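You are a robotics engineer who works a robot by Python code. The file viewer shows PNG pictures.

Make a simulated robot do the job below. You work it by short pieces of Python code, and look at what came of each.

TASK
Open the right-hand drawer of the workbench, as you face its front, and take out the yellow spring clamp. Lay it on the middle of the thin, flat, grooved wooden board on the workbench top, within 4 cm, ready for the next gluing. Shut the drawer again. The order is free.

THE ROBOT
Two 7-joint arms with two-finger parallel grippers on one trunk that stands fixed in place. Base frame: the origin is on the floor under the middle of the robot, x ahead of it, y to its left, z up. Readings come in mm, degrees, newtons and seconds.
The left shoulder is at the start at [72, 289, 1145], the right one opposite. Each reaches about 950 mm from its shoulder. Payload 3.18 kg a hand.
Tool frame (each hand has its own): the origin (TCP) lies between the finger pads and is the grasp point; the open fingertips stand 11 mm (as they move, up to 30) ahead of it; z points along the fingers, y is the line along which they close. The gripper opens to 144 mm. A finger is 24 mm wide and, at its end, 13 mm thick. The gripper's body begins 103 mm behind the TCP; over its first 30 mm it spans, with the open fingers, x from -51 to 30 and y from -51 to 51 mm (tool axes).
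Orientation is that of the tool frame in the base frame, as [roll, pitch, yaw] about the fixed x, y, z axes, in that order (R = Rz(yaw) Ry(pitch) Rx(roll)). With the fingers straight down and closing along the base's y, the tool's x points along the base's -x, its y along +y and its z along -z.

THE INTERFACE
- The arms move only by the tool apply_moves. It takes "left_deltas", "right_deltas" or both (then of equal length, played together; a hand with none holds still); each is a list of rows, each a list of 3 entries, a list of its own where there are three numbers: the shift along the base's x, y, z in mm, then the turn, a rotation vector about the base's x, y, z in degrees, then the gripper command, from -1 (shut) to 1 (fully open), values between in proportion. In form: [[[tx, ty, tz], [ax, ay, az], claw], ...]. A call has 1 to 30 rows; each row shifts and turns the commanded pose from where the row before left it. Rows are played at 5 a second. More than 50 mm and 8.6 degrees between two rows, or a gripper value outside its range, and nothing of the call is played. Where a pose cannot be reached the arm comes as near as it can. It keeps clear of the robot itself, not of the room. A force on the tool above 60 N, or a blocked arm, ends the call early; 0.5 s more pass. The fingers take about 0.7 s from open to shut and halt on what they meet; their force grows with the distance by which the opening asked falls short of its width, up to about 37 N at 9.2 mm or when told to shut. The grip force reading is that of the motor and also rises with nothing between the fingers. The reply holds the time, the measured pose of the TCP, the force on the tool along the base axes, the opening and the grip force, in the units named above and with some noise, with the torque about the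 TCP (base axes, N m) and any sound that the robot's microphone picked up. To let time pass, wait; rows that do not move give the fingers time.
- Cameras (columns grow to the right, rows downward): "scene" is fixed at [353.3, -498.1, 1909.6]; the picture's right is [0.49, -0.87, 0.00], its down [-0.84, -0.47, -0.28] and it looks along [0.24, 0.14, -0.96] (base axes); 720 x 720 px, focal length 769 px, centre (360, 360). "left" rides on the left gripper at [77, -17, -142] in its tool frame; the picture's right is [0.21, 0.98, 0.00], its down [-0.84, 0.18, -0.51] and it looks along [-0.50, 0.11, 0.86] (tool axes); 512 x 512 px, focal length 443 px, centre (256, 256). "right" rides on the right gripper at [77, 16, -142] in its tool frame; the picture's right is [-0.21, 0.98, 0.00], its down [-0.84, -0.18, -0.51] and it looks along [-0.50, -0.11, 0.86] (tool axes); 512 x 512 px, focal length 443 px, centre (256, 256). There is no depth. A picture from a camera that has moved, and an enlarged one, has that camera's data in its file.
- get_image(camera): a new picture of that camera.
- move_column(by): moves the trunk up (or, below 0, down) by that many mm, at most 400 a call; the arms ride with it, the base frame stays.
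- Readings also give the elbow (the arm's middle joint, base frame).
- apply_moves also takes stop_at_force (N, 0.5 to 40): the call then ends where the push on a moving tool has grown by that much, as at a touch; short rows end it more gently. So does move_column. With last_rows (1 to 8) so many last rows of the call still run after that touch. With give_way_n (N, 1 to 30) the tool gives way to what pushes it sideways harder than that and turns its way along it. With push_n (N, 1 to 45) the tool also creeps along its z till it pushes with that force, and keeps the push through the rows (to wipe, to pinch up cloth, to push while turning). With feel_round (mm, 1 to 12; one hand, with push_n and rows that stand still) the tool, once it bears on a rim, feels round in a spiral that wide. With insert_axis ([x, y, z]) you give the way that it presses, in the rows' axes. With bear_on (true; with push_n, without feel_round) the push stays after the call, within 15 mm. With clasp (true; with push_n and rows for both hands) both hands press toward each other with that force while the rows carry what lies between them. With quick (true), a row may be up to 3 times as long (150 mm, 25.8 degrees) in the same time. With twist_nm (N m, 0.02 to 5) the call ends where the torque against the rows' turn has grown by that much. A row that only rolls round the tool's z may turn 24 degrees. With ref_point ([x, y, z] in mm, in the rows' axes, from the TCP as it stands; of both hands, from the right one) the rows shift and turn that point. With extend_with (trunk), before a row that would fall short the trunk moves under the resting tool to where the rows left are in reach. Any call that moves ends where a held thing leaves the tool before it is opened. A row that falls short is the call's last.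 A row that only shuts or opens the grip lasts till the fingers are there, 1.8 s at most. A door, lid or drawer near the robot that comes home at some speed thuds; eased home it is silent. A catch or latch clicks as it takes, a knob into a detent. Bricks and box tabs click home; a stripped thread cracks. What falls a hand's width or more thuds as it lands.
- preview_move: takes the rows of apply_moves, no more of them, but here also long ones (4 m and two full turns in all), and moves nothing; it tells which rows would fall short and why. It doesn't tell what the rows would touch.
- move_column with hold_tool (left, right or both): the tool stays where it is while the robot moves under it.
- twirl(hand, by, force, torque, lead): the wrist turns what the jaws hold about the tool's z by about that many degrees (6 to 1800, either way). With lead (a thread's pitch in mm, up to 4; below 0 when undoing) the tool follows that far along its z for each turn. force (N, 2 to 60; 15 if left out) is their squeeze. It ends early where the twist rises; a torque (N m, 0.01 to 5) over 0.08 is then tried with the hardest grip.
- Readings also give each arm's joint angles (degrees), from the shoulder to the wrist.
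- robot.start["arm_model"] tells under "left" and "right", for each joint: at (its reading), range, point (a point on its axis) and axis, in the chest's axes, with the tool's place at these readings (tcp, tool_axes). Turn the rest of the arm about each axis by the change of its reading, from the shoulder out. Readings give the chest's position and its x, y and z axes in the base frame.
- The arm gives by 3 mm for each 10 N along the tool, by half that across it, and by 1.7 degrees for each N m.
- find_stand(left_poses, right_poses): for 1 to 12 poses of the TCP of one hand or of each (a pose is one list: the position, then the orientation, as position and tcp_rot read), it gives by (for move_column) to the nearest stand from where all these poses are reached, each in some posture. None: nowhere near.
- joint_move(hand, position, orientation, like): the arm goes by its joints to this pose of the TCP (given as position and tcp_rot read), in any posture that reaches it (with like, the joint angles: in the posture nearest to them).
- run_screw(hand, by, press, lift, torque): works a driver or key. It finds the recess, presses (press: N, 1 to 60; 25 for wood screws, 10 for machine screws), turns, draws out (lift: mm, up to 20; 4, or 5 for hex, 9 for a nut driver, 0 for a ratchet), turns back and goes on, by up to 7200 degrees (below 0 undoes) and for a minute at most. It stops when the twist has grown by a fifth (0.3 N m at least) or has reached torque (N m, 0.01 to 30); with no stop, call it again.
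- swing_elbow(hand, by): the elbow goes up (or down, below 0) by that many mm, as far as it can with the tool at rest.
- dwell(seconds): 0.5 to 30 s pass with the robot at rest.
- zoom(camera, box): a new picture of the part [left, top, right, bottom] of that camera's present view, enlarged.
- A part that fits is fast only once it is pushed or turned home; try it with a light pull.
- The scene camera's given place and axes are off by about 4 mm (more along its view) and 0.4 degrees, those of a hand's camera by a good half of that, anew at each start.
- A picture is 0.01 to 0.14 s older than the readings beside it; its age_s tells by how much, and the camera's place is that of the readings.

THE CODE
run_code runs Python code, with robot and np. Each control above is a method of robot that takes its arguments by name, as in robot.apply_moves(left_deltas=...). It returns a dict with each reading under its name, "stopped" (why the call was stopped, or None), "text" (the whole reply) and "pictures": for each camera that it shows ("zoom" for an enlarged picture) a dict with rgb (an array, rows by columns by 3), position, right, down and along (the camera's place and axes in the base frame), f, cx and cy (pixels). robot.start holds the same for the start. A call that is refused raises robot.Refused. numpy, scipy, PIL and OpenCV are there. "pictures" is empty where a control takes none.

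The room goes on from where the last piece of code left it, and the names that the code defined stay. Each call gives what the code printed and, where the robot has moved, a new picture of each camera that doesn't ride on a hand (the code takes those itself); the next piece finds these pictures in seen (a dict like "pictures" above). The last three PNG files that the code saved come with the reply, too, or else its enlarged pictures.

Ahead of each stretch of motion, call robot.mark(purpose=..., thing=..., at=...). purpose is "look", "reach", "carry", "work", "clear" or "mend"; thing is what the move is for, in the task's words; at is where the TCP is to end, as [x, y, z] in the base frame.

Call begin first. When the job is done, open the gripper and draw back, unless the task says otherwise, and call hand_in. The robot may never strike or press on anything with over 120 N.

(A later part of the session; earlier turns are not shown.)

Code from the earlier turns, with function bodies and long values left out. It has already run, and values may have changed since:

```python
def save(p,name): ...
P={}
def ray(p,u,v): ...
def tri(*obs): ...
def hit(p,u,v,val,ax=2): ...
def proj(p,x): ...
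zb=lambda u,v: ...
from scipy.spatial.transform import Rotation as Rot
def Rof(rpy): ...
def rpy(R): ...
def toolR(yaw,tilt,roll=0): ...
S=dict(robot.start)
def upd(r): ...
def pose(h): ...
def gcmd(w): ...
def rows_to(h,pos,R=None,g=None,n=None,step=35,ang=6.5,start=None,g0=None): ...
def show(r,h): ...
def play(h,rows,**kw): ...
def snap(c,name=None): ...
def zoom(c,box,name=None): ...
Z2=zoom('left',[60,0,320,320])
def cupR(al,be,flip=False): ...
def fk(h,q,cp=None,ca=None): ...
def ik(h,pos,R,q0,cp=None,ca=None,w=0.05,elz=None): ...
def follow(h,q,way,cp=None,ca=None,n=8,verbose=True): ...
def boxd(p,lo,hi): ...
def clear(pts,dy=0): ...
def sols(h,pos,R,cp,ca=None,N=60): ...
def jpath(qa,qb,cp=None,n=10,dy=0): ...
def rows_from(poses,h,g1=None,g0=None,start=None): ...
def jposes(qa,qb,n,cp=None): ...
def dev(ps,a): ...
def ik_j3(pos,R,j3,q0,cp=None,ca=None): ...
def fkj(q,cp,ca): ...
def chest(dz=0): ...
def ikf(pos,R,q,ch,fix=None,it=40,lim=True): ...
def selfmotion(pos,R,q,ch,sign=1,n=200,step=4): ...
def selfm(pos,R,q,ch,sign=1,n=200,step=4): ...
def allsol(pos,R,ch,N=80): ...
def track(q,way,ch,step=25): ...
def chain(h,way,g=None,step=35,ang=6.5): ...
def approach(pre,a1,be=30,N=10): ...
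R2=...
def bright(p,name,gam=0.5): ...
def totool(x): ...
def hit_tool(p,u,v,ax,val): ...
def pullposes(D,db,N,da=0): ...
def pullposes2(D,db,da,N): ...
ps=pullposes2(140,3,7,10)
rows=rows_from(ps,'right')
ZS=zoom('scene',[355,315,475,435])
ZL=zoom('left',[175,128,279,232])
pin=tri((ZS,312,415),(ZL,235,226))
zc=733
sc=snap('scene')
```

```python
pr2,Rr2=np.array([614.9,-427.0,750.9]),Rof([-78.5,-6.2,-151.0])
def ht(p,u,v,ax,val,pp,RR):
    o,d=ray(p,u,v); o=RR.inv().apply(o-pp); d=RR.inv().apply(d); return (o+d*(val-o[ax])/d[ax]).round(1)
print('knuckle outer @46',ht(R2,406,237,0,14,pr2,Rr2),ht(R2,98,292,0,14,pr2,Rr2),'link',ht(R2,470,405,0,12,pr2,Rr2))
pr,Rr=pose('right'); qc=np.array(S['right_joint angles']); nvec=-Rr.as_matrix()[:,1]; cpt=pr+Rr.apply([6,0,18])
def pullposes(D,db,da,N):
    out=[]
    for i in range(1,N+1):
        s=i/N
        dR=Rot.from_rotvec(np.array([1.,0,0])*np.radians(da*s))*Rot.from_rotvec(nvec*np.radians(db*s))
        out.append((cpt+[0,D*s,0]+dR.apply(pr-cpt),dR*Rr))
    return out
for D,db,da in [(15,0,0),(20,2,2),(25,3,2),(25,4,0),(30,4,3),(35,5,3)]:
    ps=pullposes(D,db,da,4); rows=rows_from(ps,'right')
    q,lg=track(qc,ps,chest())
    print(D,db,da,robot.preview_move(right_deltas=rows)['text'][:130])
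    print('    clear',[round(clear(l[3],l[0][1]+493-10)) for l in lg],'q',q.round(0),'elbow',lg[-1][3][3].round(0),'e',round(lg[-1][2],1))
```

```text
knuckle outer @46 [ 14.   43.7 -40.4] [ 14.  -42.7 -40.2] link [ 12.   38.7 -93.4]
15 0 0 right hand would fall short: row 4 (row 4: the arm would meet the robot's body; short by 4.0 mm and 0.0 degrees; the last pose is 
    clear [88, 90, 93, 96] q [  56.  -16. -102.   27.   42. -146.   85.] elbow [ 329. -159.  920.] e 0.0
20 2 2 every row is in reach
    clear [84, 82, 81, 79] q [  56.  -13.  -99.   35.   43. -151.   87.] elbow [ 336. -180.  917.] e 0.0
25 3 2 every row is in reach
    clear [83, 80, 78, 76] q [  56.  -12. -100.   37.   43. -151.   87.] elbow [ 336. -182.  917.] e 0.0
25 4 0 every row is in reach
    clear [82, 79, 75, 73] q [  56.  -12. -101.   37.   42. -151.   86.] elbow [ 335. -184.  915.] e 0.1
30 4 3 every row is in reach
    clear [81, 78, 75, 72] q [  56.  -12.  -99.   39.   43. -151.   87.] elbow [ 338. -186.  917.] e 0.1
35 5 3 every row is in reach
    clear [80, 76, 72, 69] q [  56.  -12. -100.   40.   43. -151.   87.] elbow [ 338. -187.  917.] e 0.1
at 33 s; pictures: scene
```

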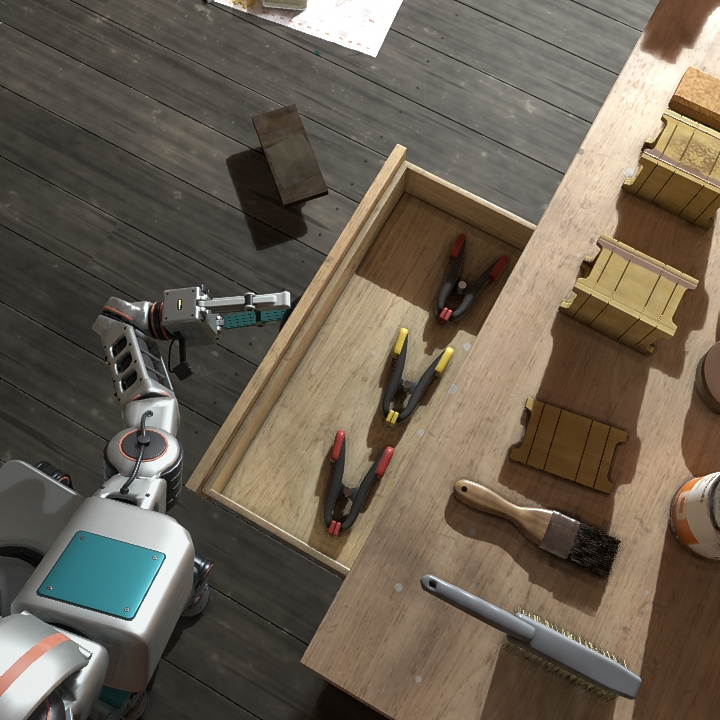

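```python
psP=pullposes(20,2,2,3); pE,RE=psP[-1]
RG_=toolR(6.2,3)
def slerp(Ra,Rb,s): return Rot.from_rotvec((Rb*Ra.inv()).as_rotvec()*s)*Ra
def tips(p,R,w):
    return np.array([p+R.apply([sx*12,sy*(w/2+k),26]) for sx in(-1,1) for sy in(-1,1) for k in(0,13)])
way=[(pE+[-8,6,2],slerp(RE,RG_,0.02)),(pE+[-30,32,10],slerp(RE,RG_,0.12)),(pE+[-35,35,60],slerp(RE,RG_,0.25)),(pE+[-30,15,125],slerp(RE,RG_,0.45)),(np.array([630,-230,915.]),slerp(RE,RG_,0.72)),(np.array([642,-350,890.]),slerp(RE,RG_,0.95)),(np.array([645,-390,840.]),RG_),(np.array([646,-396,748.]),RG_),(np.array([646,-390,950.]),RG_),(np.array([636,-656,950.]),RG_),(np.array([636,-656,910.]),RG_)]
q,_=track(qc,psP,chest())
for w in way:
    q,lg=track(q,[w],chest())
    print(w[0].round(0),q.round(0),'e',round(max(l[2] for l in lg),1),'elbow',lg[-1][3][3].round(0),'clr',round(min(clear(l[3],325) for l in lg)),'tip ymin',tips(*w,60)[:,1].min().round(),'zmin',tips(*w,60)[:,2].min().round())
rows=rows_from(psP+way,'right')
print(robot.preview_move(right_deltas=rows)['text'])
```

```text
[ 643. -152.  768.] [  55.  -12.  -95.   40.   44. -156.   90.] e 0.0 elbow [ 335. -187.  914.] clr 75 tip ymin -186.0 zmin 727.0
[ 621. -126.  776.] [  50.  -12.  -77.   49.   38. -164.   90.] e 0.0 elbow [ 320. -186.  898.] clr 69 tip ymin -157.0 zmin 731.0
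[ 616. -123.  826.] [  44.  -13.  -55.   66.   22. -164.   75.] e 0.0 elbow [ 300. -184.  880.] clr 60 tip ymin -162.0 zmin 778.0
[ 621. -143.  891.] [  43.  -20.  -32.   79.   17. -164.   59.] e 0.0 elbow [ 297. -151.  893.] clr 64 tip ymin -191.0 zmin 841.0
[ 630. -230.  915.] [  49.  -23.   -3.   89.   21. -164.   45.] e 9.7 elbow [ 322. -146.  920.] clr 88 tip ymin -282.0 zmin 871.0
[ 642. -350.  890.] [  62.  -20.   30.   84.   24. -164.   32.] e 0.0 elbow [ 374. -182.  970.] clr 107 tip ymin -397.0 zmin 858.0
[ 645. -390.  840.] [  59.  -13.   33.   79.   29. -159.   29.] e 0.0 elbow [ 375. -227.  951.] clr 119 tip ymin -435.0 zmin 812.0
[ 646. -396.  748.] [  49.   -5.   24.   74.   32. -143.   26.] e 0.0 elbow [ 343. -268.  901.] clr 69 tip ymin -441.0 zmin 720.0
[ 646. -390.  950.] [  76.  -19.   45.   79.   12. -164.   24.] e 0.1 elbow [ 410. -192. 1044.] clr 79 tip ymin -435.0 zmin 922.0
[ 636. -656.  950.] [  81.   19.   38.   47.   24. -149.    8.] e 0.0 elbow [ 404. -429. 1079.] clr 205 tip ymin -701.0 zmin 922.0
[ 636. -656.  910.] [  76.   20.   36.   49.   25. -145.    6.] e 0.0 elbow [ 396. -431. 1051.] clr 179 tip ymin -701.0 zmin 882.0
right hand would fall short: row 5, 6, 7, 8, 9, 10, 12, 13, 14 (row 5: the arm would meet the robot's body; short by 16.0 mm and 5.0 degrees; another posture of the arm reaches the last pose; with extend_with the robot looks for a place from which the rows are in reach)
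at 33 s; pictures: scene
```

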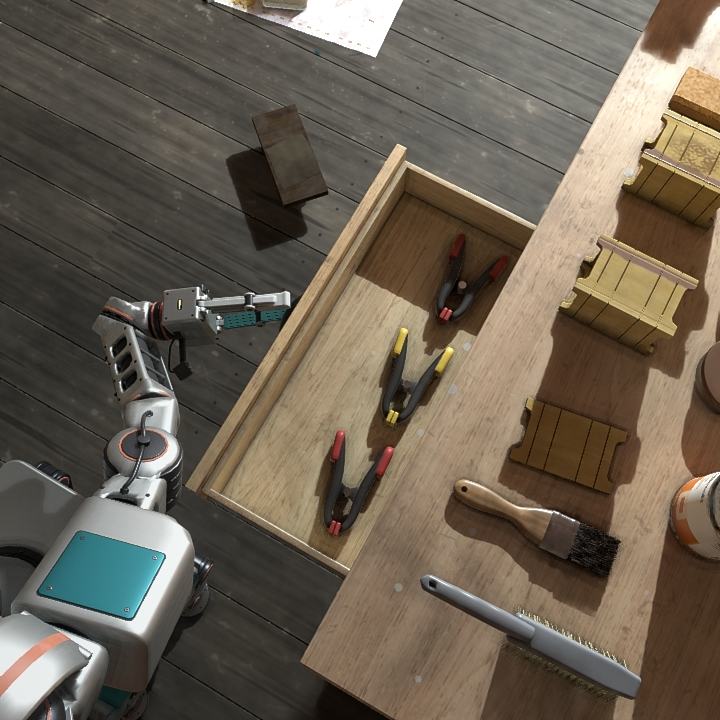

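```python
qE,_=track(qc,psP,chest())
pG=np.array([646,-396,748.])
for q,pts in sorted(allsol(pG,RG_,chest(),N=60),key=lambda a:a[0][2]):
    if q[2]<-20 and q[5]<0: print(q.round(0),pts[3].round(0),round(clear(pts,325)))
print()
def evalway(way,q=None,dy=325,verbose=False):
    q=qE if q is None else q
    res=[]
    for w in way:
        q,lg=track(q,[w],chest())
        res.append((min(clear(l[3],dy) for l in lg),max(l[2] for l in lg),min(l[1][1] for l in lg)))
        if verbose: print(np.round(w[0]),q.round(0),'e',round(res[-1][1],1),'elbow',lg[-1][3][3].round(0),'clr',round(res[-1][0]),'tip ymin',tips(np.array(w[0]),w[1],60)[:,1].min().round(),'zmin',tips(np.array(w[0]),w[1],60)[:,2].min().round())
    return q,np.array(res)
way=[(pE+[-8,6,2],RE),(pE+[-25,30,15],RE),(pE+[-25,32,70],RE),(pE+[-10,20,135],slerp(RE,RG_,0.1)),(np.array([660,-230,915.]),slerp(RE,RG_,0.3)),(np.array([660,-330,910.]),slerp(RE,RG_,0.7)),(np.array([645,-390,840.]),RG_),(pG,RG_)]
evalway(way,verbose=True)
print(robot.preview_move(right_deltas=rows_from(psP+way,'right'))['text'])
```

```text
[ 110.   33. -144.   74.  133.  -61.   37.] [ 385. -472. 1196.] 154
[  93.   43. -109.   74.  115.  -83.   49.] [ 359. -515. 1119.] 154
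[ 86.  44. -98.  74. 111. -90.  52.] [ 351. -520. 1093.] 153
[ 85.  44. -95.  74. 110. -91.  52.] [ 349. -521. 1086.] 153
[ 84.  44. -93.  74. 109. -92.  52.] [ 348. -521. 1082.] 152
[ 78.  44. -83.  74. 106. -98.  54.] [ 342. -520. 1059.] 149
[  56.   35.  -42.   74.   93. -125.   58.] [ 324. -482.  963.] 85
[  55.   34.  -39.   74.   92. -127.   58.] [ 323. -477.  956.] 78
[  52.   31.  -32.   74.   90. -131.   59.] [ 322. -463.  942.] 66
[  49.   26.  -22.   74.   85. -138.   58.] [ 320. -437.  921.] 60

[ 643. -152.  768.] [  55.  -12.  -97.   38.   43. -155.   89.] e 0.0 elbow [ 333. -183.  913.] clr 75 tip ymin -187.0 zmin 728.0
[ 626. -128.  781.] [  52.  -13.  -90.   41.   41. -164.   92.] e 0.1 elbow [ 324. -178.  905.] clr 75 tip ymin -163.0 zmin 741.0
[ 626. -126.  836.] [  48.   -9.  -73.   56.   19. -164.   76.] e 0.1 elbow [ 314. -203.  886.] clr 53 tip ymin -161.0 zmin 796.0
[ 641. -138.  901.] [  49.   -8.  -61.   69.   16. -164.   64.] e 0.2 elbow [ 325. -209.  894.] clr 55 tip ymin -167.0 zmin 857.0
[ 660. -230.  915.] [  49.   -2.  -45.   83.   25. -163.   58.] e 0.0 elbow [ 334. -256.  893.] clr 60 tip ymin -271.0 zmin 865.0
[ 660. -330.  910.] [  51.  -10.   -2.   88.   32. -164.   43.] e 0.0 elbow [ 349. -226.  915.] clr 60 tip ymin -382.0 zmin 865.0
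[ 645. -390.  840.] [  58.  -11.   30.   79.   37. -164.   36.] e 0.0 elbow [ 373. -236.  945.] clr 86 tip ymin -435.0 zmin 812.0
[ 646. -396.  748.] [  48.   -2.   19.   74.   40. -146.   32.] e 0.0 elbow [ 338. -287.  895.] clr 63 tip ymin -441.0 zmin 720.0
right hand would fall short: row 5, 6, 7, 8, 10 (row 5: the arm would meet the robot's body; short by 11.0 mm and 0.0 degrees; another posture of the arm reaches the last pose; with extend_with the robot looks for a place from which the rows are in reach)
at 33 s; pictures: scene
```

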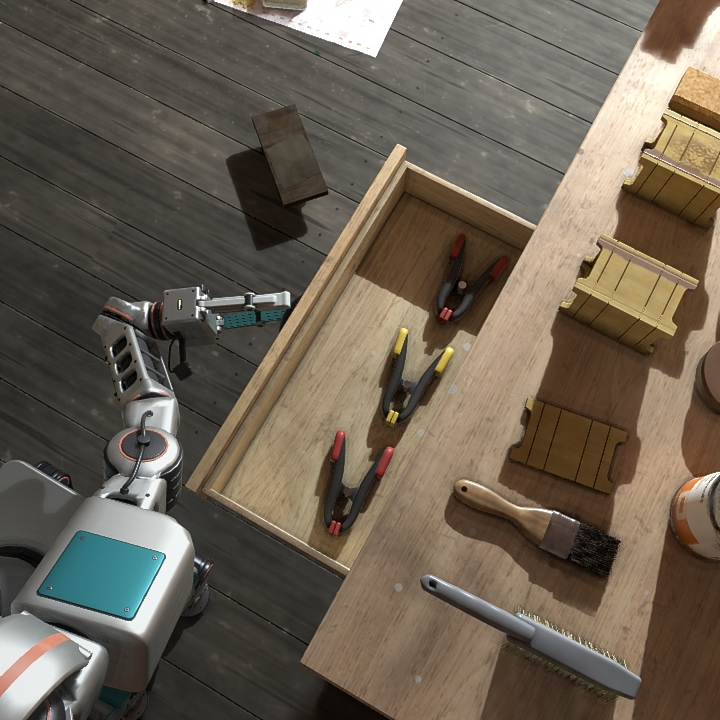

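```python
for name,pp,RR,qq in [('now',pr,Rr,ikf(pr,Rr,qc,chest())[0]),('E',pE,RE,qE)]:
    print(name)
    for q,pts in selfm(pp,RR,qq,chest(),sign=-1,n=36)[::4]: print('  ',q.round(0),pts[3].round(0),round(clear(pts,325)))
```

```text
now
   [  56.  -12. -102.   33.   46. -152.   88.] [ 338. -184.  917.] 75
   [  59.  -13. -111.   33.   58. -153.   93.] [ 344. -181.  927.] 83
   [  62.  -14. -120.   33.   70. -153.   97.] [ 350. -176.  937.] 91
   [  65.  -16. -131.   33.   81. -152.   99.] [ 355. -168.  948.] 102
   [  67.  -18. -142.   33.   91. -148.   99.] [ 357. -157.  959.] 113
   [  69.  -21. -153.   33.  100. -143.   99.] [ 357. -145.  969.] 125
   [  70.  -25. -165.   33.  109. -137.   97.] [ 355. -131.  976.] 137
   [  71.  -28. -177.   33.  117. -131.   95.] [ 350. -118.  981.] 146
   [  71.  -31. -188.   33.  125. -125.   92.] [ 343. -105.  984.] 155
E
   [  57.  -13. -102.   35.   46. -151.   88.] [ 338. -180.  920.] 81
   [  60.  -13. -110.   35.   58. -153.   93.] [ 345. -176.  930.] 91
   [  63.  -15. -120.   35.   70. -153.   97.] [ 351. -170.  942.] 101
   [  65.  -17. -130.   35.   81. -151.   99.] [ 356. -162.  954.] 112
   [  68.  -19. -141.   35.   91. -147.  100.] [ 358. -150.  966.] 125
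   [  70.  -22. -153.   35.  100. -142.   99.] [ 358. -137.  976.] 138
   [  72.  -26. -164.   35.  108. -136.   97.] [ 355. -123.  985.] 150
   [  73.  -29. -176.   35.  117. -130.   95.] [ 349. -109.  990.] 161
   [  72.  -33. -187.   35.  125. -124.   92.] [341. -95. 993.] 170
at 33 s; pictures: none, as the robot has not moved
```

```python
RG_=toolR(6.2,5); pG=np.array([646,-416.5,748.])
q0,_,_=ikf(pr,Rr,qc,chest())
for d,db,da in [([-25,28,0],0,0),([-25,28,0],3,0),([-20,30,0],4,2),([-35,26,0],0,0),([-30,28,3],2,4)]:
    Rb=Rot.from_rotvec(np.array([1.,0,0])*np.radians(da))*Rot.from_rotvec(nvec*np.radians(db))*Rr
    ps=[(pr+np.array(d)*s,slerp(Rr,Rb,s)) for s in (0.1,0.4,0.75,1)]
    q,lg=track(q0,ps,chest())
    print(d,db,da,robot.preview_move(right_deltas=rows_from(ps,'right'))['text'][:100],q.round(0),lg[-1][3][3].round(0),round(clear(lg[-1][3],305)))
    print('    lower tips',tips(*ps[-1],72)[[2,3,6,7]].round(0).tolist())
for dz in [80,140]:
    ch=chest(dz); print('dz',dz)
    qq=q.copy()
    for w in [(np.array([640,-240,900.]),slerp(Rb,RG_,0.35)),(np.array([645,-340,890.]),slerp(Rb,RG_,0.8)),(np.array([645,-395,850.]),RG_),(pG,RG_),(np.array([646,-390,950.]),RG_),(np.array([636,-656,950.]),RG_),(np.array([636,-656,910.]),RG_)]:
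        qq,lg=track(qq,[w],ch)
        print('  ',w[0],qq.round(0),'e',round(max(l[2] for l in lg),1),lg[-1][3][3].round(0),round(min(clear(l[3],305) for l in lg)))
```

```text
[-25, 28, 0] 0 0 every row is in reach [  53.  -14.  -94.   35.   42. -160.   92.] [ 322. -174.  905.] 88
    lower tips [[650.0, -172.0, 733.0], [650.0, -175.0, 720.0], [630.0, -185.0, 736.0], [630.0, -187.0, 723.0]]
[-25, 28, 0] 3 0 every row is in reach [  52.  -10.  -94.   42.   42. -162.   92.] [ 325. -196.  898.] 70
    lower tips [[651.0, -171.0, 733.0], [651.0, -174.0, 720.0], [631.0, -185.0, 736.0], [631.0, -187.0, 723.0]]
[-20, 30, 0] 4 2 every row is in reach [  53.   -9.  -95.   44.   42. -160.   91.] [ 330. -200.  902.] 70
    lower tips [[656.0, -167.0, 732.0], [656.0, -169.0, 719.0], [637.0, -182.0, 734.0], [637.0, -184.0, 721.0]]
[-35, 26, 0] 0 0 every row is in reach [  49.  -11.  -87.   40.   37. -164.   93.] [ 314. -187.  891.] 71
    lower tips [[640.0, -174.0, 733.0], [640.0, -177.0, 720.0], [620.0, -187.0, 736.0], [620.0, -189.0, 723.0]]
[-30, 28, 3] 2 4 every row is in reach [  50.   -9.  -86.   47.   38. -164.   92.] [ 320. -205.  891.] 61
    lower tips [[646.0, -169.0, 734.0], [646.0, -171.0, 722.0], [626.0, -183.0, 736.0], [626.0, -184.0, 723.0]]
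dz 80
   [ 640. -240.  900.] [  45.    4.  -52.   82.   40. -164.   75.] e 0.1 [ 319. -289.  955.] 118
   [ 645. -340.  890.] [  44.    2.  -10.   87.   57. -164.   61.] e 0.0 [ 322. -299.  959.] 123
   [ 645. -395.  850.] [  47.    8.    3.   76.   68. -158.   54.] e 0.0 [ 331. -342.  973.] 129
   [ 646.  -416.5  748. ] [  43.   17.   -9.   65.   58. -125.   37.] e 0.0 [ 308. -389.  964.] 124
   [ 646. -390.  950.] [  62.  -14.   32.   80.   29. -164.   32.] e 0.1 [ 383. -220. 1046.] 127
   [ 636. -656.  950.] [  67.   24.   24.   51.   41. -143.   12.] e 0.0 [ 373. -449. 1092.] 206
   [ 636. -656.  910.] [  63.   25.   22.   50.   41. -136.    9.] e 0.0 [ 362. -453. 1074.] 198
dz 140
   [ 640. -240.  900.] [  50.    7.  -66.   74.   51. -158.   86.] e 0.0 [ 336. -308. 1033.] 176
   [ 645. -340.  890.] [  50.   23.  -41.   83.   75. -142.   71.] e 0.0 [ 328. -415. 1057.] 190
   [ 645. -395.  850.] [  49.   29.  -31.   71.   81. -126.   54.] e 0.0 [ 316. -449. 1064.] 187
   [ 646.  -416.5  748. ] [  47.   26.  -34.   56.   67. -103.   36.] e 0.0 [ 312. -432. 1049.] 146
   [ 646. -390.  950.] [  56.   31.  -32.   78.  101. -146.   72.] e 0.0 [ 336. -463. 1101.] 167
   [ 636. -656.  950.] [  62.   42.  -19.   49.   79. -125.   21.] e 0.0 [ 318. -525. 1152.] 223
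   [ 636. -656.  910.] [  60.   41.  -20.   45.   75. -117.   16.] e 0.0 [ 316. -520. 1141.] 263
at 33 s; pictures: scene
```

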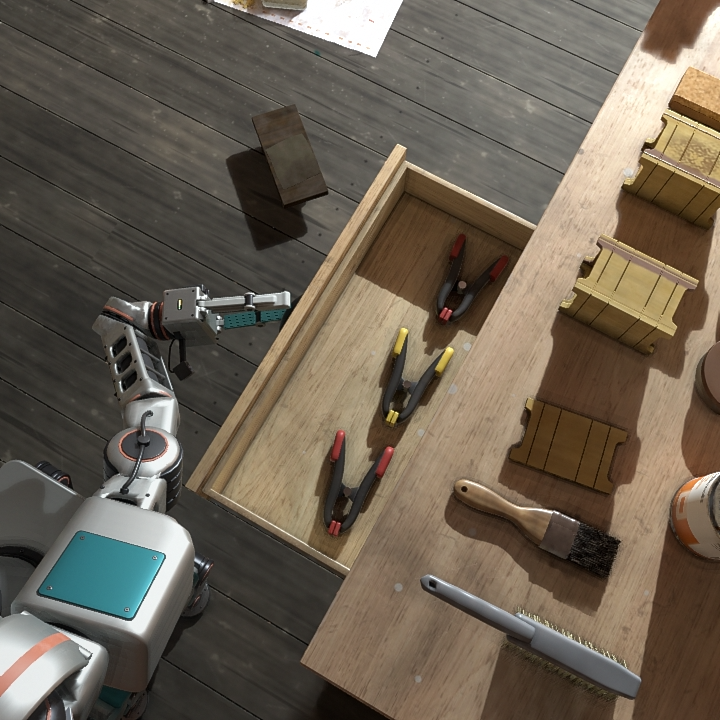

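```python
for d,db,da in [([-28,36,0],0,0),([-28,36,0],1,0),([-26,36,0],1.5,0),([-30,38,0],1,0),([-24,36,0],2,0)]:
    Rb=Rot.from_rotvec(np.array([1.,0,0])*np.radians(da))*Rot.from_rotvec(nvec*np.radians(db))*Rr
    ps=[(pr+np.array(d)*s,slerp(Rr,Rb,s)) for s in (0.1,0.4,0.75,1)]
    q,lg=track(q0,ps,chest())
    print(d,db,da,robot.preview_move(right_deltas=rows_from(ps,'right'))['text'][:100],q.round(0),lg[-1][3][3].round(0),round(clear(lg[-1][3],305)),tips(*ps[-1],72)[:,1].min().round())
```

```text
[-28, 36, 0] 0 0 right hand would fall short: row 3, 4 (row 3: the arm would meet the robot's body; short by 8.0 mm a [  52.  -15.  -94.   33.   42. -159.   92.] [ 319. -165.  907.] 94 -179.0
[-28, 36, 0] 1 0 right hand would fall short: row 4 (row 4: the arm would meet the robot's body; short by 12.0 mm and [  52.  -14.  -94.   36.   42. -161.   92.] [ 320. -173.  904.] 87 -179.0
[-26, 36, 0] 1.5 0 every row is in reach [  53.  -13.  -95.   37.   42. -160.   92.] [ 322. -175.  904.] 86 -179.0
[-30, 38, 0] 1 0 right hand would fall short: row 4 (row 4: the arm would meet the robot's body; short by 12.0 mm and [  52.  -14.  -94.   36.   42. -161.   93.] [ 319. -172.  903.] 87 -177.0
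[-24, 36, 0] 2 0 every row is in reach [  53.  -13.  -95.   37.   42. -159.   91.] [ 323. -177.  905.] 86 -179.0
at 33 s; pictures: scene
```

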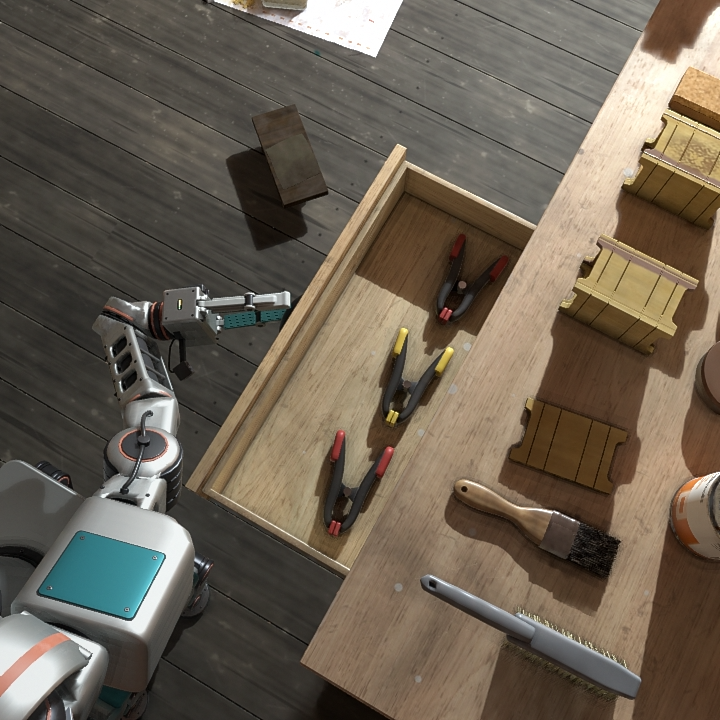

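```python
d=np.array([-25,36,0]); Rb=Rot.from_rotvec(nvec*np.radians(1.7))*Rr
ps=[(pr+d*s,slerp(Rr,Rb,s)) for s in (0.15,0.45,0.8,1)]
g72=gcmd(72)
rows=[[[0,0,0],[0,0,0],g72]]+rows_from(ps,'right',g0=g72,g1=g72)
robot.mark(purpose='clear',thing='right-hand drawer',at=(pr+d+[0,0,140]).round().tolist())
r=play('right',rows)
pr,Rr=pose('right'); print(tips(pr,Rr,72).round(0))
ZS2=zoom('scene',[230,250,350,370]); bright(ZS2,'z1.png',0.6); R6=snap('right','right6.png')
```

```text
stopped: None
  position [625.8, -139.3, 764.4]
  tcp_rot [-82.8, -5.0, -145.8]
  contact_force [-0.5, -0.2, 0.1]
  torque [-0.01, -0.03, -0.01]
  grip_width 72.1
  finger_force 0.4
  joint angles [53.0, -12.9, -95.0, 38.9, 45.2, -161.7, 94.6]
  elbow [325.1, -176.9, 903.1]
  time 35.5
  right joints allow a turn about the tool's z of [0.0, -270.0]
  trunk travel left (down, up) [-227.0, 143.0]
  chest position [52.8, -0.8, 1147.2]
[[ 650. -148.  802.]
 [ 650. -146.  815.]
 [ 650. -159.  731.]
 [ 650. -161.  718.]
 [ 631. -162.  804.]
 [ 631. -160.  817.]
 [ 631. -173.  733.]
 [ 631. -175.  720.]]
at 36 s; pictures: scene, z1.png, right6.png
```

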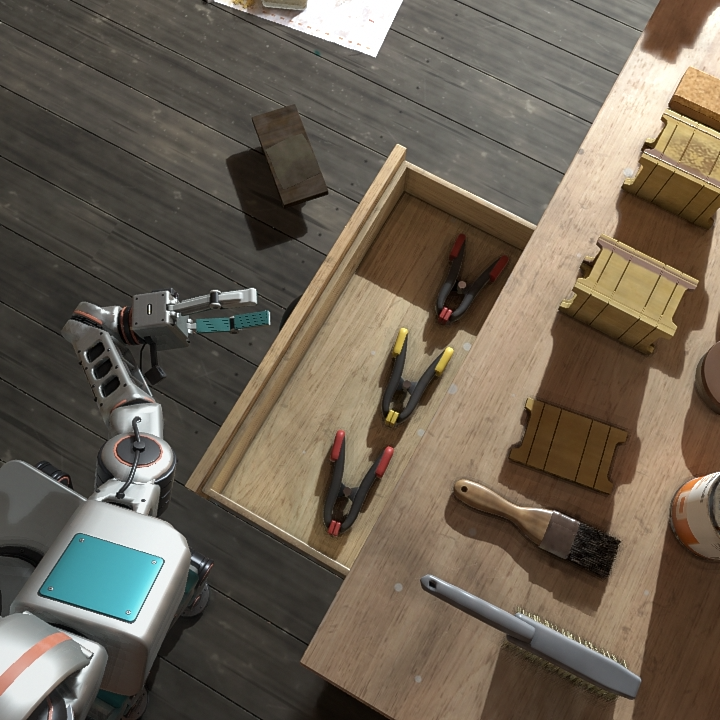

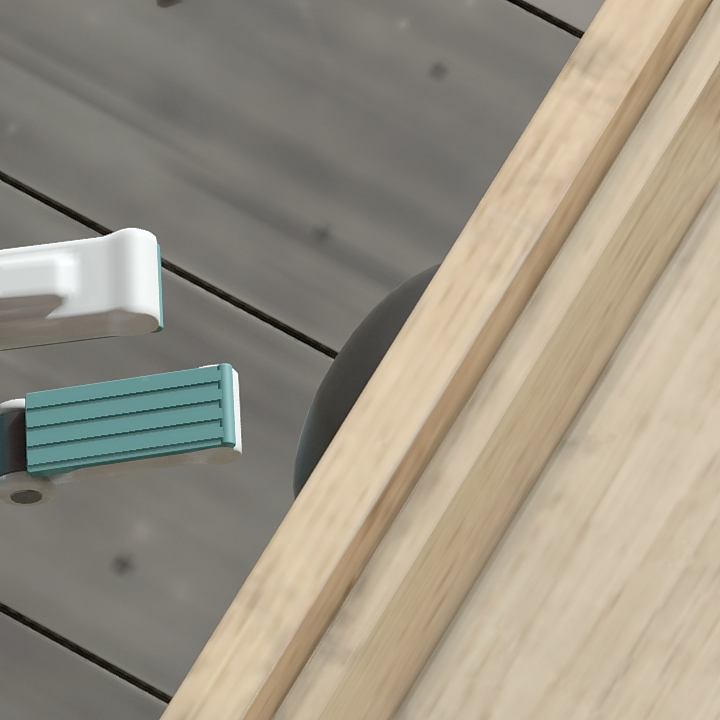

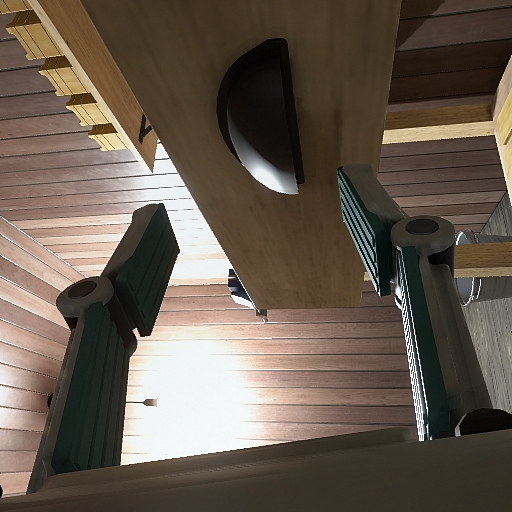

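```python
robot.mark(purpose='reach',thing='yellow spring clamp',at=[646,-416,748])
r=upd(robot.move_column(by=135)); show(r,'right'); print(S['chest axes'],S['left_position'])
```

```text
stopped: None
  position [637.9, -136.1, 959.3]
  tcp_rot [-79.0, -0.4, -145.7]
  contact_force [0.0, 0.4, -0.6]
  torque [0.0, -0.02, -0.04]
  grip_width 72.1
  finger_force 0.0
  joint angles [53.9, -13.3, -99.2, 38.1, 50.6, -162.3, 96.9]
  elbow [326.5, -175.8, 1073.3]
  time 37.6
  trunk travel left (down, up) [-362.0, 8.0]
  chest position [30.0, 0.2, 1282.4]
  the right hand was carried 14.0 mm aside 
[[1.0, 0.0, -0.0011], [0.0, 1.0, -0.0001], [0.0011, 0.0001, 1.0]] [441.9, 119.0, 1194.9]
at 38 s; pictures: scene
```

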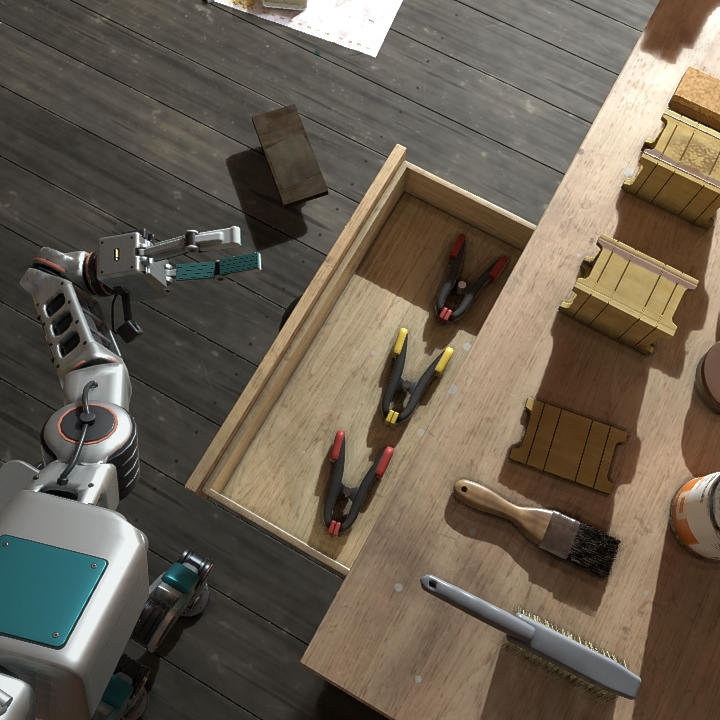

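```python
from scipy.interpolate import CubicSpline
def spline_poses(way,N,start=None,ease=True):
    p0,Ra=start if start else pose('right')
    P_=np.array([p0]+[np.array(w[0],float) for w in way]); Rs=[Ra]+[w[1] for w in way]
    RV=np.array([(R*Ra.inv()).as_rotvec(degrees=True) for R in Rs])
    seg=np.maximum(np.linalg.norm(np.diff(P_,axis=0),axis=1)/40,np.array([np.degrees((Rs[i+1]*Rs[i].inv()).magnitude()) for i in range(len(way))])/7)
    t=np.r_[0,np.cumsum(seg)]/seg.sum()
    from scipy.interpolate import PchipInterpolator as PI
    fp=PI(t,P_); fr=PI(t,RV)
    w=np.ones(N)
    if ease and N>=6: w[0]=w[-1]=0.4; w[1]=w[-2]=0.8
    s=np.cumsum(w)/w.sum()
    return [(fp(x),Rot.from_rotvec(fr(x),degrees=True)*Ra) for x in s]
def report(ps,q,dy=305,every=3):
    worst=1e9
    for i,w in enumerate(ps):
        q,lg=track(q,[w],chest()); c=min(clear(l[3],dy) for l in lg); worst=min(worst,c)
        if i%every==every-1 or i==len(ps)-1: print('  ',np.round(w[0]),q.round(0),'e',round(max(l[2] for l in lg),1),lg[-1][3][3].round(0),round(c))
    return q
def mx(rows): return round(max(np.linalg.norm(r[0]) for r in rows),1),round(max(np.linalg.norm(r[1]) for r in rows),1)
pr,Rr=pose('right'); qc=np.array(S['right_joint angles'])
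pH=np.array([644,-398,845.])
way=[([645,-250,945],slerp(Rr,RG_,0.3)),([645,-355,905],slerp(Rr,RG_,0.75)),(pH,RG_)]
ps=spline_poses(way,18); rows=rows_from(ps,'right'); print(mx(rows))
q=report(ps,qc)
rest=[(pG,RG_),(np.array([646,-395,940.]),RG_),(np.array([636,-656,945.]),RG_),(np.array([636,-656,910.]),RG_)]
q=report(rest,q,every=1)
print(robot.preview_move(right_deltas=rows_from(ps+rest,'right'))['text'])
```

```text
(np.float64(25.0), np.float64(6.0))
   [ 642. -192.  954.] [  50.   -2.  -80.   58.   43. -164.   92.] e 0.0 [ 332. -248. 1053.] 201
   [ 645. -255.  944.] [  49.    9.  -69.   73.   52. -161.   88.] e 0.0 [ 333. -315. 1053.] 207
   [ 645. -302.  931.] [  50.   17.  -60.   81.   62. -154.   83.] e 0.0 [ 331. -367. 1063.] 216
   [ 645. -342.  913.] [  50.   24.  -52.   82.   71. -142.   75.] e 0.0 [ 326. -412. 1077.] 210
   [ 645. -376.  882.] [  49.   28.  -44.   75.   78. -128.   62.] e 0.0 [ 316. -442. 1084.] 209
   [ 644. -398.  845.] [  49.   29.  -39.   64.   82. -119.   50.] e 0.0 [ 312. -449. 1085.] 209
   [ 646. -416.  748.] [ 47.  25. -41.  47.  70. -98.  33.] e 0.0 [ 315. -423. 1070.] 146
   [ 646. -395.  940.] [  55.   31.  -37.   71.   96. -137.   63.] e 0.0 [ 326. -461. 1116.] 168
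   [ 636. -656.  945.] [  64.   41.  -30.   37.   79. -116.   15.] e 0.1 [ 319. -514. 1180.] 240
   [ 636. -656.  910.] [  63.   39.  -31.   33.   76. -109.   10.] e 0.0 [ 321. -507. 1172.] 282
every row is in reach
at 38 s; pictures: scene
```

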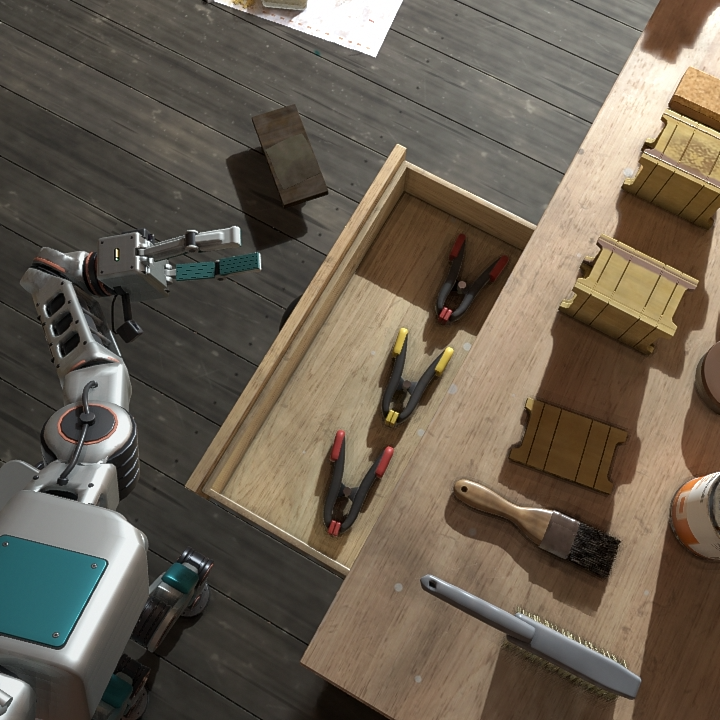

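```python
ps=spline_poses(way,16); rows=rows_from(ps,'right'); print(mx(rows))
robot.mark(purpose='reach',thing='yellow spring clamp',at=pG.tolist())
r=play('right',rows)
R7=snap('right','right7.png'); L7=snap('left','left7.png')
```

```text
(np.float64(28.1), np.float64(6.9))
stopped: None
  position [646.0, -398.8, 845.1]
  tcp_rot [-175.4, 0.0, -173.8]
  contact_force [-0.3, -0.2, -0.1]
  torque [0.02, 0.0, 0.01]
  grip_width 72.1
  finger_force 0.1
  joint angles [44.9, 22.9, -24.4, 63.3, 72.8, -125.2, 46.6]
  elbow [311.2, -419.4, 1059.9]
  time 41.4
  right joints allow a turn about the tool's z of [150.0, -220.0]
  trunk travel left (down, up) [-362.0, 8.0]
  chest position [30.1, 0.1, 1282.6]
at 41 s; pictures: scene, right7.png, left7.png
```

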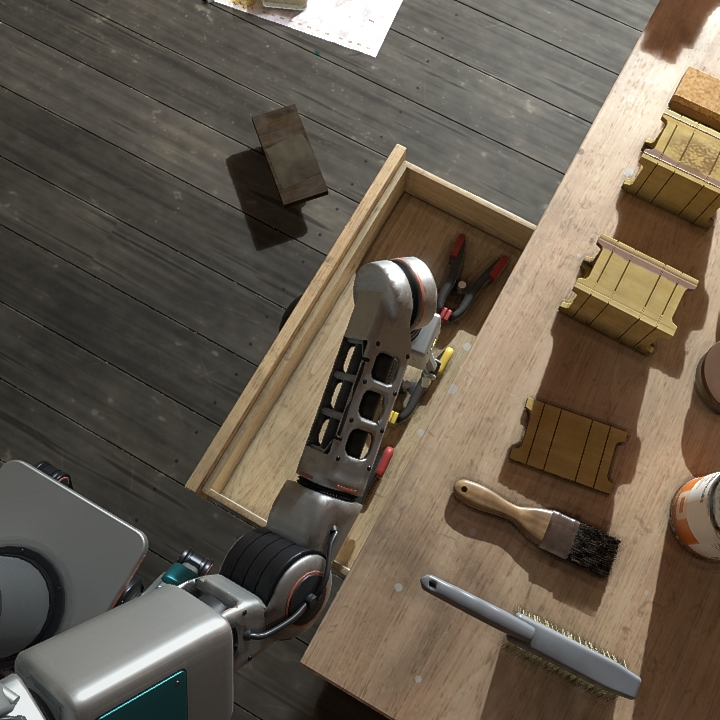

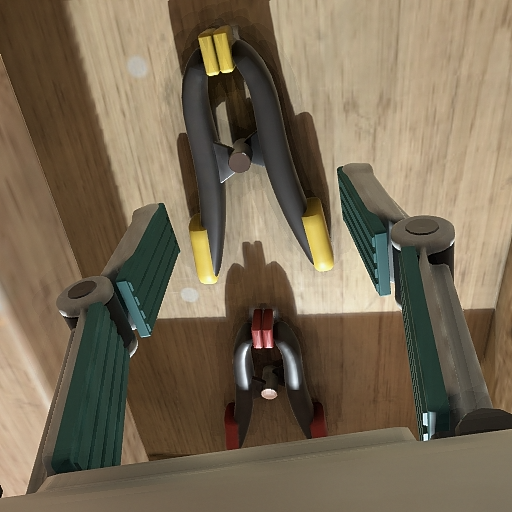

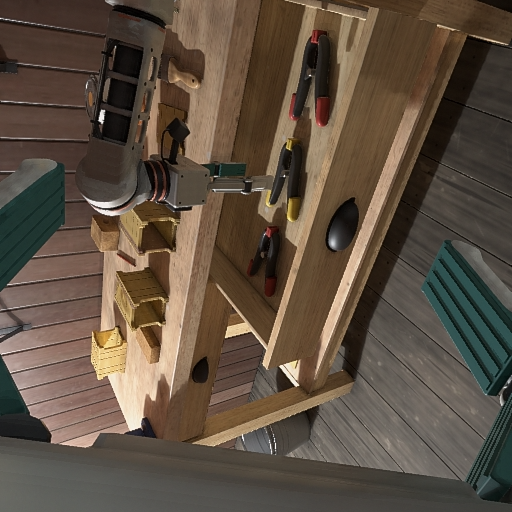

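```python
Z11=zoom('right',[130,15,400,285]); bright(Z11,'z1.png',0.7)
print('pin',tri((R7,239,161),(ZS,312,415),(ZL,235,226)),hit(R7,239,161,745))
print('spots',tri((R7,138,67),(ZS,397,703),(ZL,248,32)),tri((R7,189,295),(ZS,674,190),(ZL,181,419)))
for n,uv in dict(jaw=(215,30),L1=(182,95),L2=(188,140),L3=(196,175),R1=(275,85),R2=(288,140),R3=(298,175),hL=(207,282),hR=(325,270)).items(): print(n,hit(R7,*uv,734))
print('bench upper edge',hit(R7,0,310,878),hit(R7,50,385,878),'lower edge',hit(R7,0,55,835),hit(R7,85,270,835))
pr,Rr=pose('right')
print('tips',ht(R7,163,204,0,12,pr,Rr),ht(R7,338,168,0,12,pr,Rr),'knuckle',ht(R7,56,302,0,14,pr,Rr))
```

```text
pin (array([ 647.8, -416.3,  745. ]), [0.3, 0.1, 0.3]) [ 648.  -416.2  745. ]
spots (array([ 595.7, -471.1,  720.5]), [1.7, 1.0, 2.7]) (array([ 756.8, -470.2,  720.3]), [0.3, 0.4, 0.4])
jaw [ 582.3 -421.6  734. ]
L1 [ 612.1 -444.7  734. ]
L2 [ 637.  -445.9  734. ]
L3 [ 658.5 -445.   734. ]
R1 [ 611.4 -393.3  734. ]
R2 [ 641.6 -388.4  734. ]
R3 [ 662.9 -383.9  734. ]
hL [ 736.6 -451.   734. ]
hR [ 730.8 -369.7  734. ]
bench upper edge [ 646.5 -478.8  878. ] [ 680.9 -474.1  878. ] lower edge [ 576.5 -475.2  835. ] [ 659.5 -472.6  835. ]
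tips [ 12.  -36.   27.3] [12.  36.2 28. ] knuckle [ 14.  -55.2 -37.5]
at 41 s; pictures: z1.png
```

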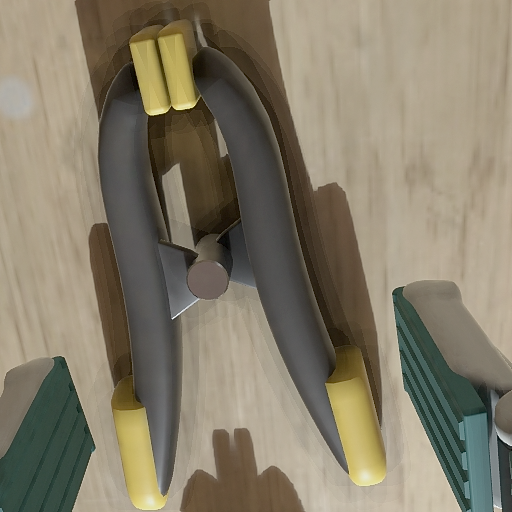

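```python
RG_=toolR(6.2,3); pG=np.array([640,-415.7,753.])
ps=[(np.array(p,float),slerp(Rr,RG_,s)) for p,s in [([645,-399.5,835],.2),([643,-402,815],.6),([641,-407,795],1),([640,-411.5,779],1)]]
r=play('right',rows_from(ps,'right'))
if not r['stopped']:
    ps=[(np.array(p,float),RG_) for p in [[640,-414.7,769],[640,-415.7,760],pG]]
    r=play('right',rows_from(ps,'right'),stop_at_force=4)
R8=snap('right','right8.png'); Z12=zoom('left',[215,110,345,240]); bright(Z12,'z1.png',0.6)
```

```text
stopped: None
  position [638.3, -411.5, 778.8]
  tcp_rot [-176.8, -0.1, -173.9]
  contact_force [0.2, -0.7, -0.3]
  torque [-0.03, 0.01, 0.02]
  grip_width 72.1
  finger_force 0.1
  joint angles [42.7, 22.9, -25.9, 55.5, 66.4, -110.8, 36.2]
  elbow [303.4, -416.6, 1049.2]
  time 42.7
  right joints allow a turn about the tool's z of [160.0, -210.0]
  trunk travel left (down, up) [-362.0, 8.0]
  chest position [30.1, 0.2, 1282.6]
stopped: None
  position [642.1, -414.8, 754.0]
  tcp_rot [-177.4, 0.0, -173.5]
  contact_force [0.5, 0.1, 0.2]
  torque [0.0, 0.0, -0.03]
  grip_width 72.1
  finger_force 0.0
  joint angles [43.4, 22.0, -26.9, 49.5, 63.7, -104.1, 30.7]
  elbow [306.3, -413.9, 1054.4]
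  time 44.2
  right joints allow a turn about the tool's z of [160.0, -200.0]
  trunk travel left (down, up) [-362.0, 8.0]
  chest position [30.2, -0.0, 1282.6]
at 44 s; pictures: scene, right8.png, z1.png
```

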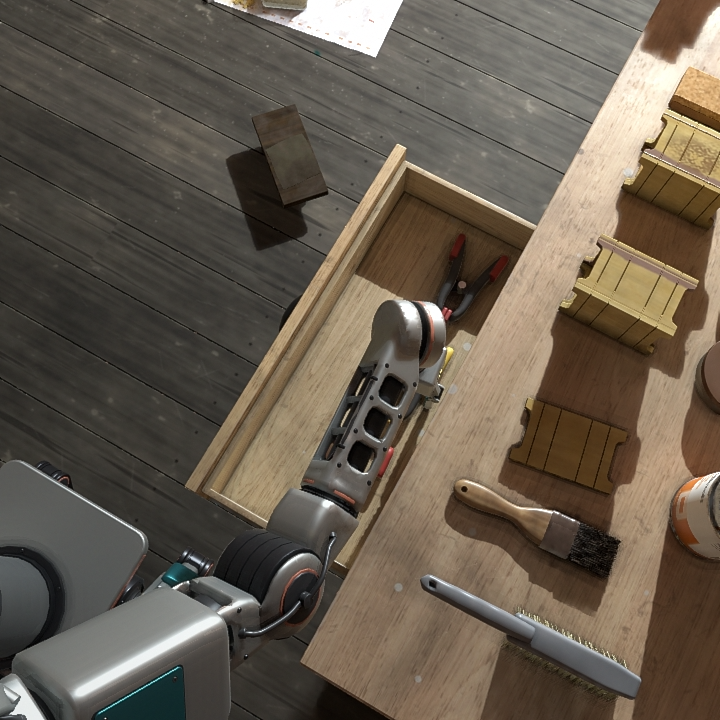

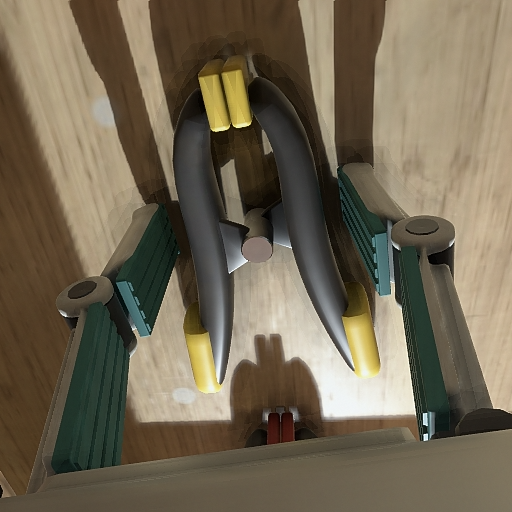

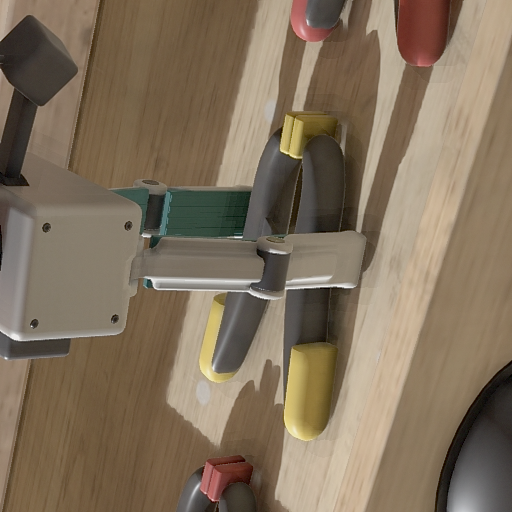

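```python
g50=gcmd(49)
r=play('right',[[[0,0,-1],[0,0,0],g50],[[0,0,0],[0,0,0],g50]])
R9=snap('right','right9.png')
pGr,RGr=pose('right')
print('pin',hit(R9,257,249,745))
```

```text
stopped: None
  position [640.4, -415.9, 751.8]
  tcp_rot [-177.4, 0.1, -173.5]
  contact_force [-1.1, 0.4, 1.9]
  torque [-0.05, 0.03, 0.01]
  grip_width 58.0
  finger_force 29.5
  joint angles [43.3, 22.0, -26.9, 49.5, 63.6, -103.9, 30.6]
  elbow [304.6, -410.8, 1052.4]
  time 44.9
  right joints allow a turn about the tool's z of [160.0, -200.0]
  trunk travel left (down, up) [-362.0, 8.0]
  chest position [30.0, 0.2, 1282.6]
pin [ 647.8 -416.6  745. ]
at 45 s; pictures: scene, right9.png
```

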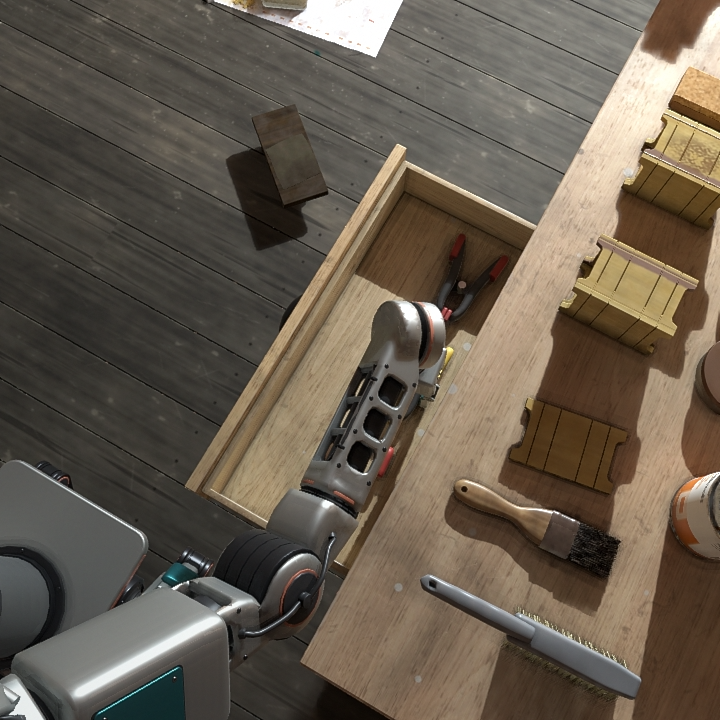

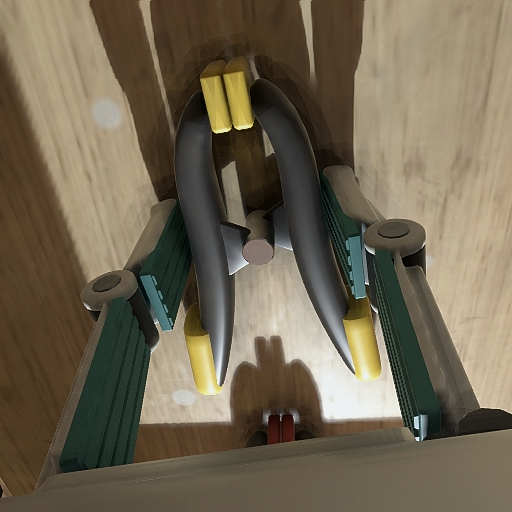

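```python
print('crate base',hit(sc,560,308,878),hit(sc,652,352,878),'can',hit(sc,672,515,878),'tin',hit(sc,695,380,878),'brush',hit(sc,555,510,890),hit(sc,620,540,885))
print('board corners',tri((Z2,143,170),(P['scene'],*zb(115,393)),(P['right'],397,391)))
BC=np.array([645.3,-655.8,883.]); 
cc=np.array([656.5,-415.6,720.4])   # middle of the clamp's underside when gripped
qc=np.array(S['right_joint angles'])
plans={}
for turn in [93.2,-86.8]:
    dR=Rot.from_euler('z',turn,degrees=True); RP=dR*RGr; pP=BC-dR.apply(cc-pGr)
    way=[(pGr+[0,4,35],RGr),(pGr+[0,16,110],RGr),(np.array([641,-410,930.]),slerp(RGr,RP,0.05)),(np.array([643,-500,962.]),slerp(RGr,RP,0.35)),(np.array([645,-610,958.]),slerp(RGr,RP,0.85)),(pP+[0,0,16],RP)]
    ps=spline_poses(way,24); rows=rows_from(ps,'right'); print(turn,pP.round(1),mx(rows))
    q=report(ps,qc,every=4); plans[turn]=(ps,pP,RP,q)
    print(robot.preview_move(right_deltas=rows_from(ps+[(pP,RP)],'right'))['text'])
```

```text
crate base [ 819.7 -562.3  878. ] [ 823.6 -702.5  878. ] can [ 629.3 -815.2  878. ] tin [ 815.5 -770.7  878. ] brush [ 557.  -675.8  890. ] [ 564.7 -766.8  885. ]
board corners (array([ 589. , -593.7,  884.2]), [1.4, 0.6, 0.9])
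93.2 [ 646.5 -671.9  914.4] (np.float64(34.9), np.float64(6.2))
   [ 640. -401.  849.] [  44.   24.  -23.   65.   75. -127.   47.] e 0.0 [ 305. -423. 1059.] 187
   [ 641. -426.  943.] [  49.   27.  -20.   71.   91. -146.   50.] e 0.0 [ 318. -444. 1089.] 214
   [ 643. -502.  962.] [  51.   31.  -15.   65.   89. -143.   15.] e 0.1 [ 315. -471. 1109.] 229
   [ 644. -549.  961.] [  53.   34.  -14.   59.   84. -137.  -17.] e 0.1 [ 313. -486. 1124.] 244
   [ 645. -600.  959.] [  58.   37.  -15.   48.   79. -128.  -51.] e 0.0 [ 317. -499. 1149.] 266
   [ 646. -672.  930.] [  73.   36.  -22.   14.   66. -104.  -97.] e 5.0 [ 357. -483. 1242.] 304
right hand would fall short: row 24 (row 24: the arm is stretched; short by 7.0 mm and 1.0 degrees; the last pose is in reach with the trunk moved by -50.0 mm; with extend_with the robot looks for a place from which the rows are in reach)
-86.8 [ 644.1 -639.7  914.4] (np.float64(34.0), np.float64(5.9))
   [ 640. -401.  844.] [  44.   24.  -23.   64.   74. -125.   46.] e 0.0 [ 305. -423. 1058.] 187
   [ 641. -421.  940.] [  49.   26.  -20.   70.   91. -147.   68.] e 0.2 [ 321. -438. 1088.] 214
   [ 643. -498.  962.] [  54.   30.  -17.   62.   90. -146.   80.] e 0.1 [ 324. -464. 1117.] 236
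   [ 644. -553.  961.] [  57.   32.  -16.   51.   82. -139.   87.] e 0.1 [ 329. -476. 1140.] 259
   [ 645. -602.  959.] [  64.   34.  -17.   37.   74. -129.   92.] e 0.2 [ 340. -482. 1173.] 289
   [ 644. -640.  930.] [  75.   32.  -23.   10.   63. -107.   87.] e 2.5 [ 363. -469. 1230.] 303
right hand would fall short: row 24 (row 24: the arm is stretched; short by 7.0 mm and 2.0 degrees; the last pose is in reach with the trunk moved by -50.0 mm; with extend_with the robot looks for a place from which the rows are in reach)
at 45 s; pictures: scene
```

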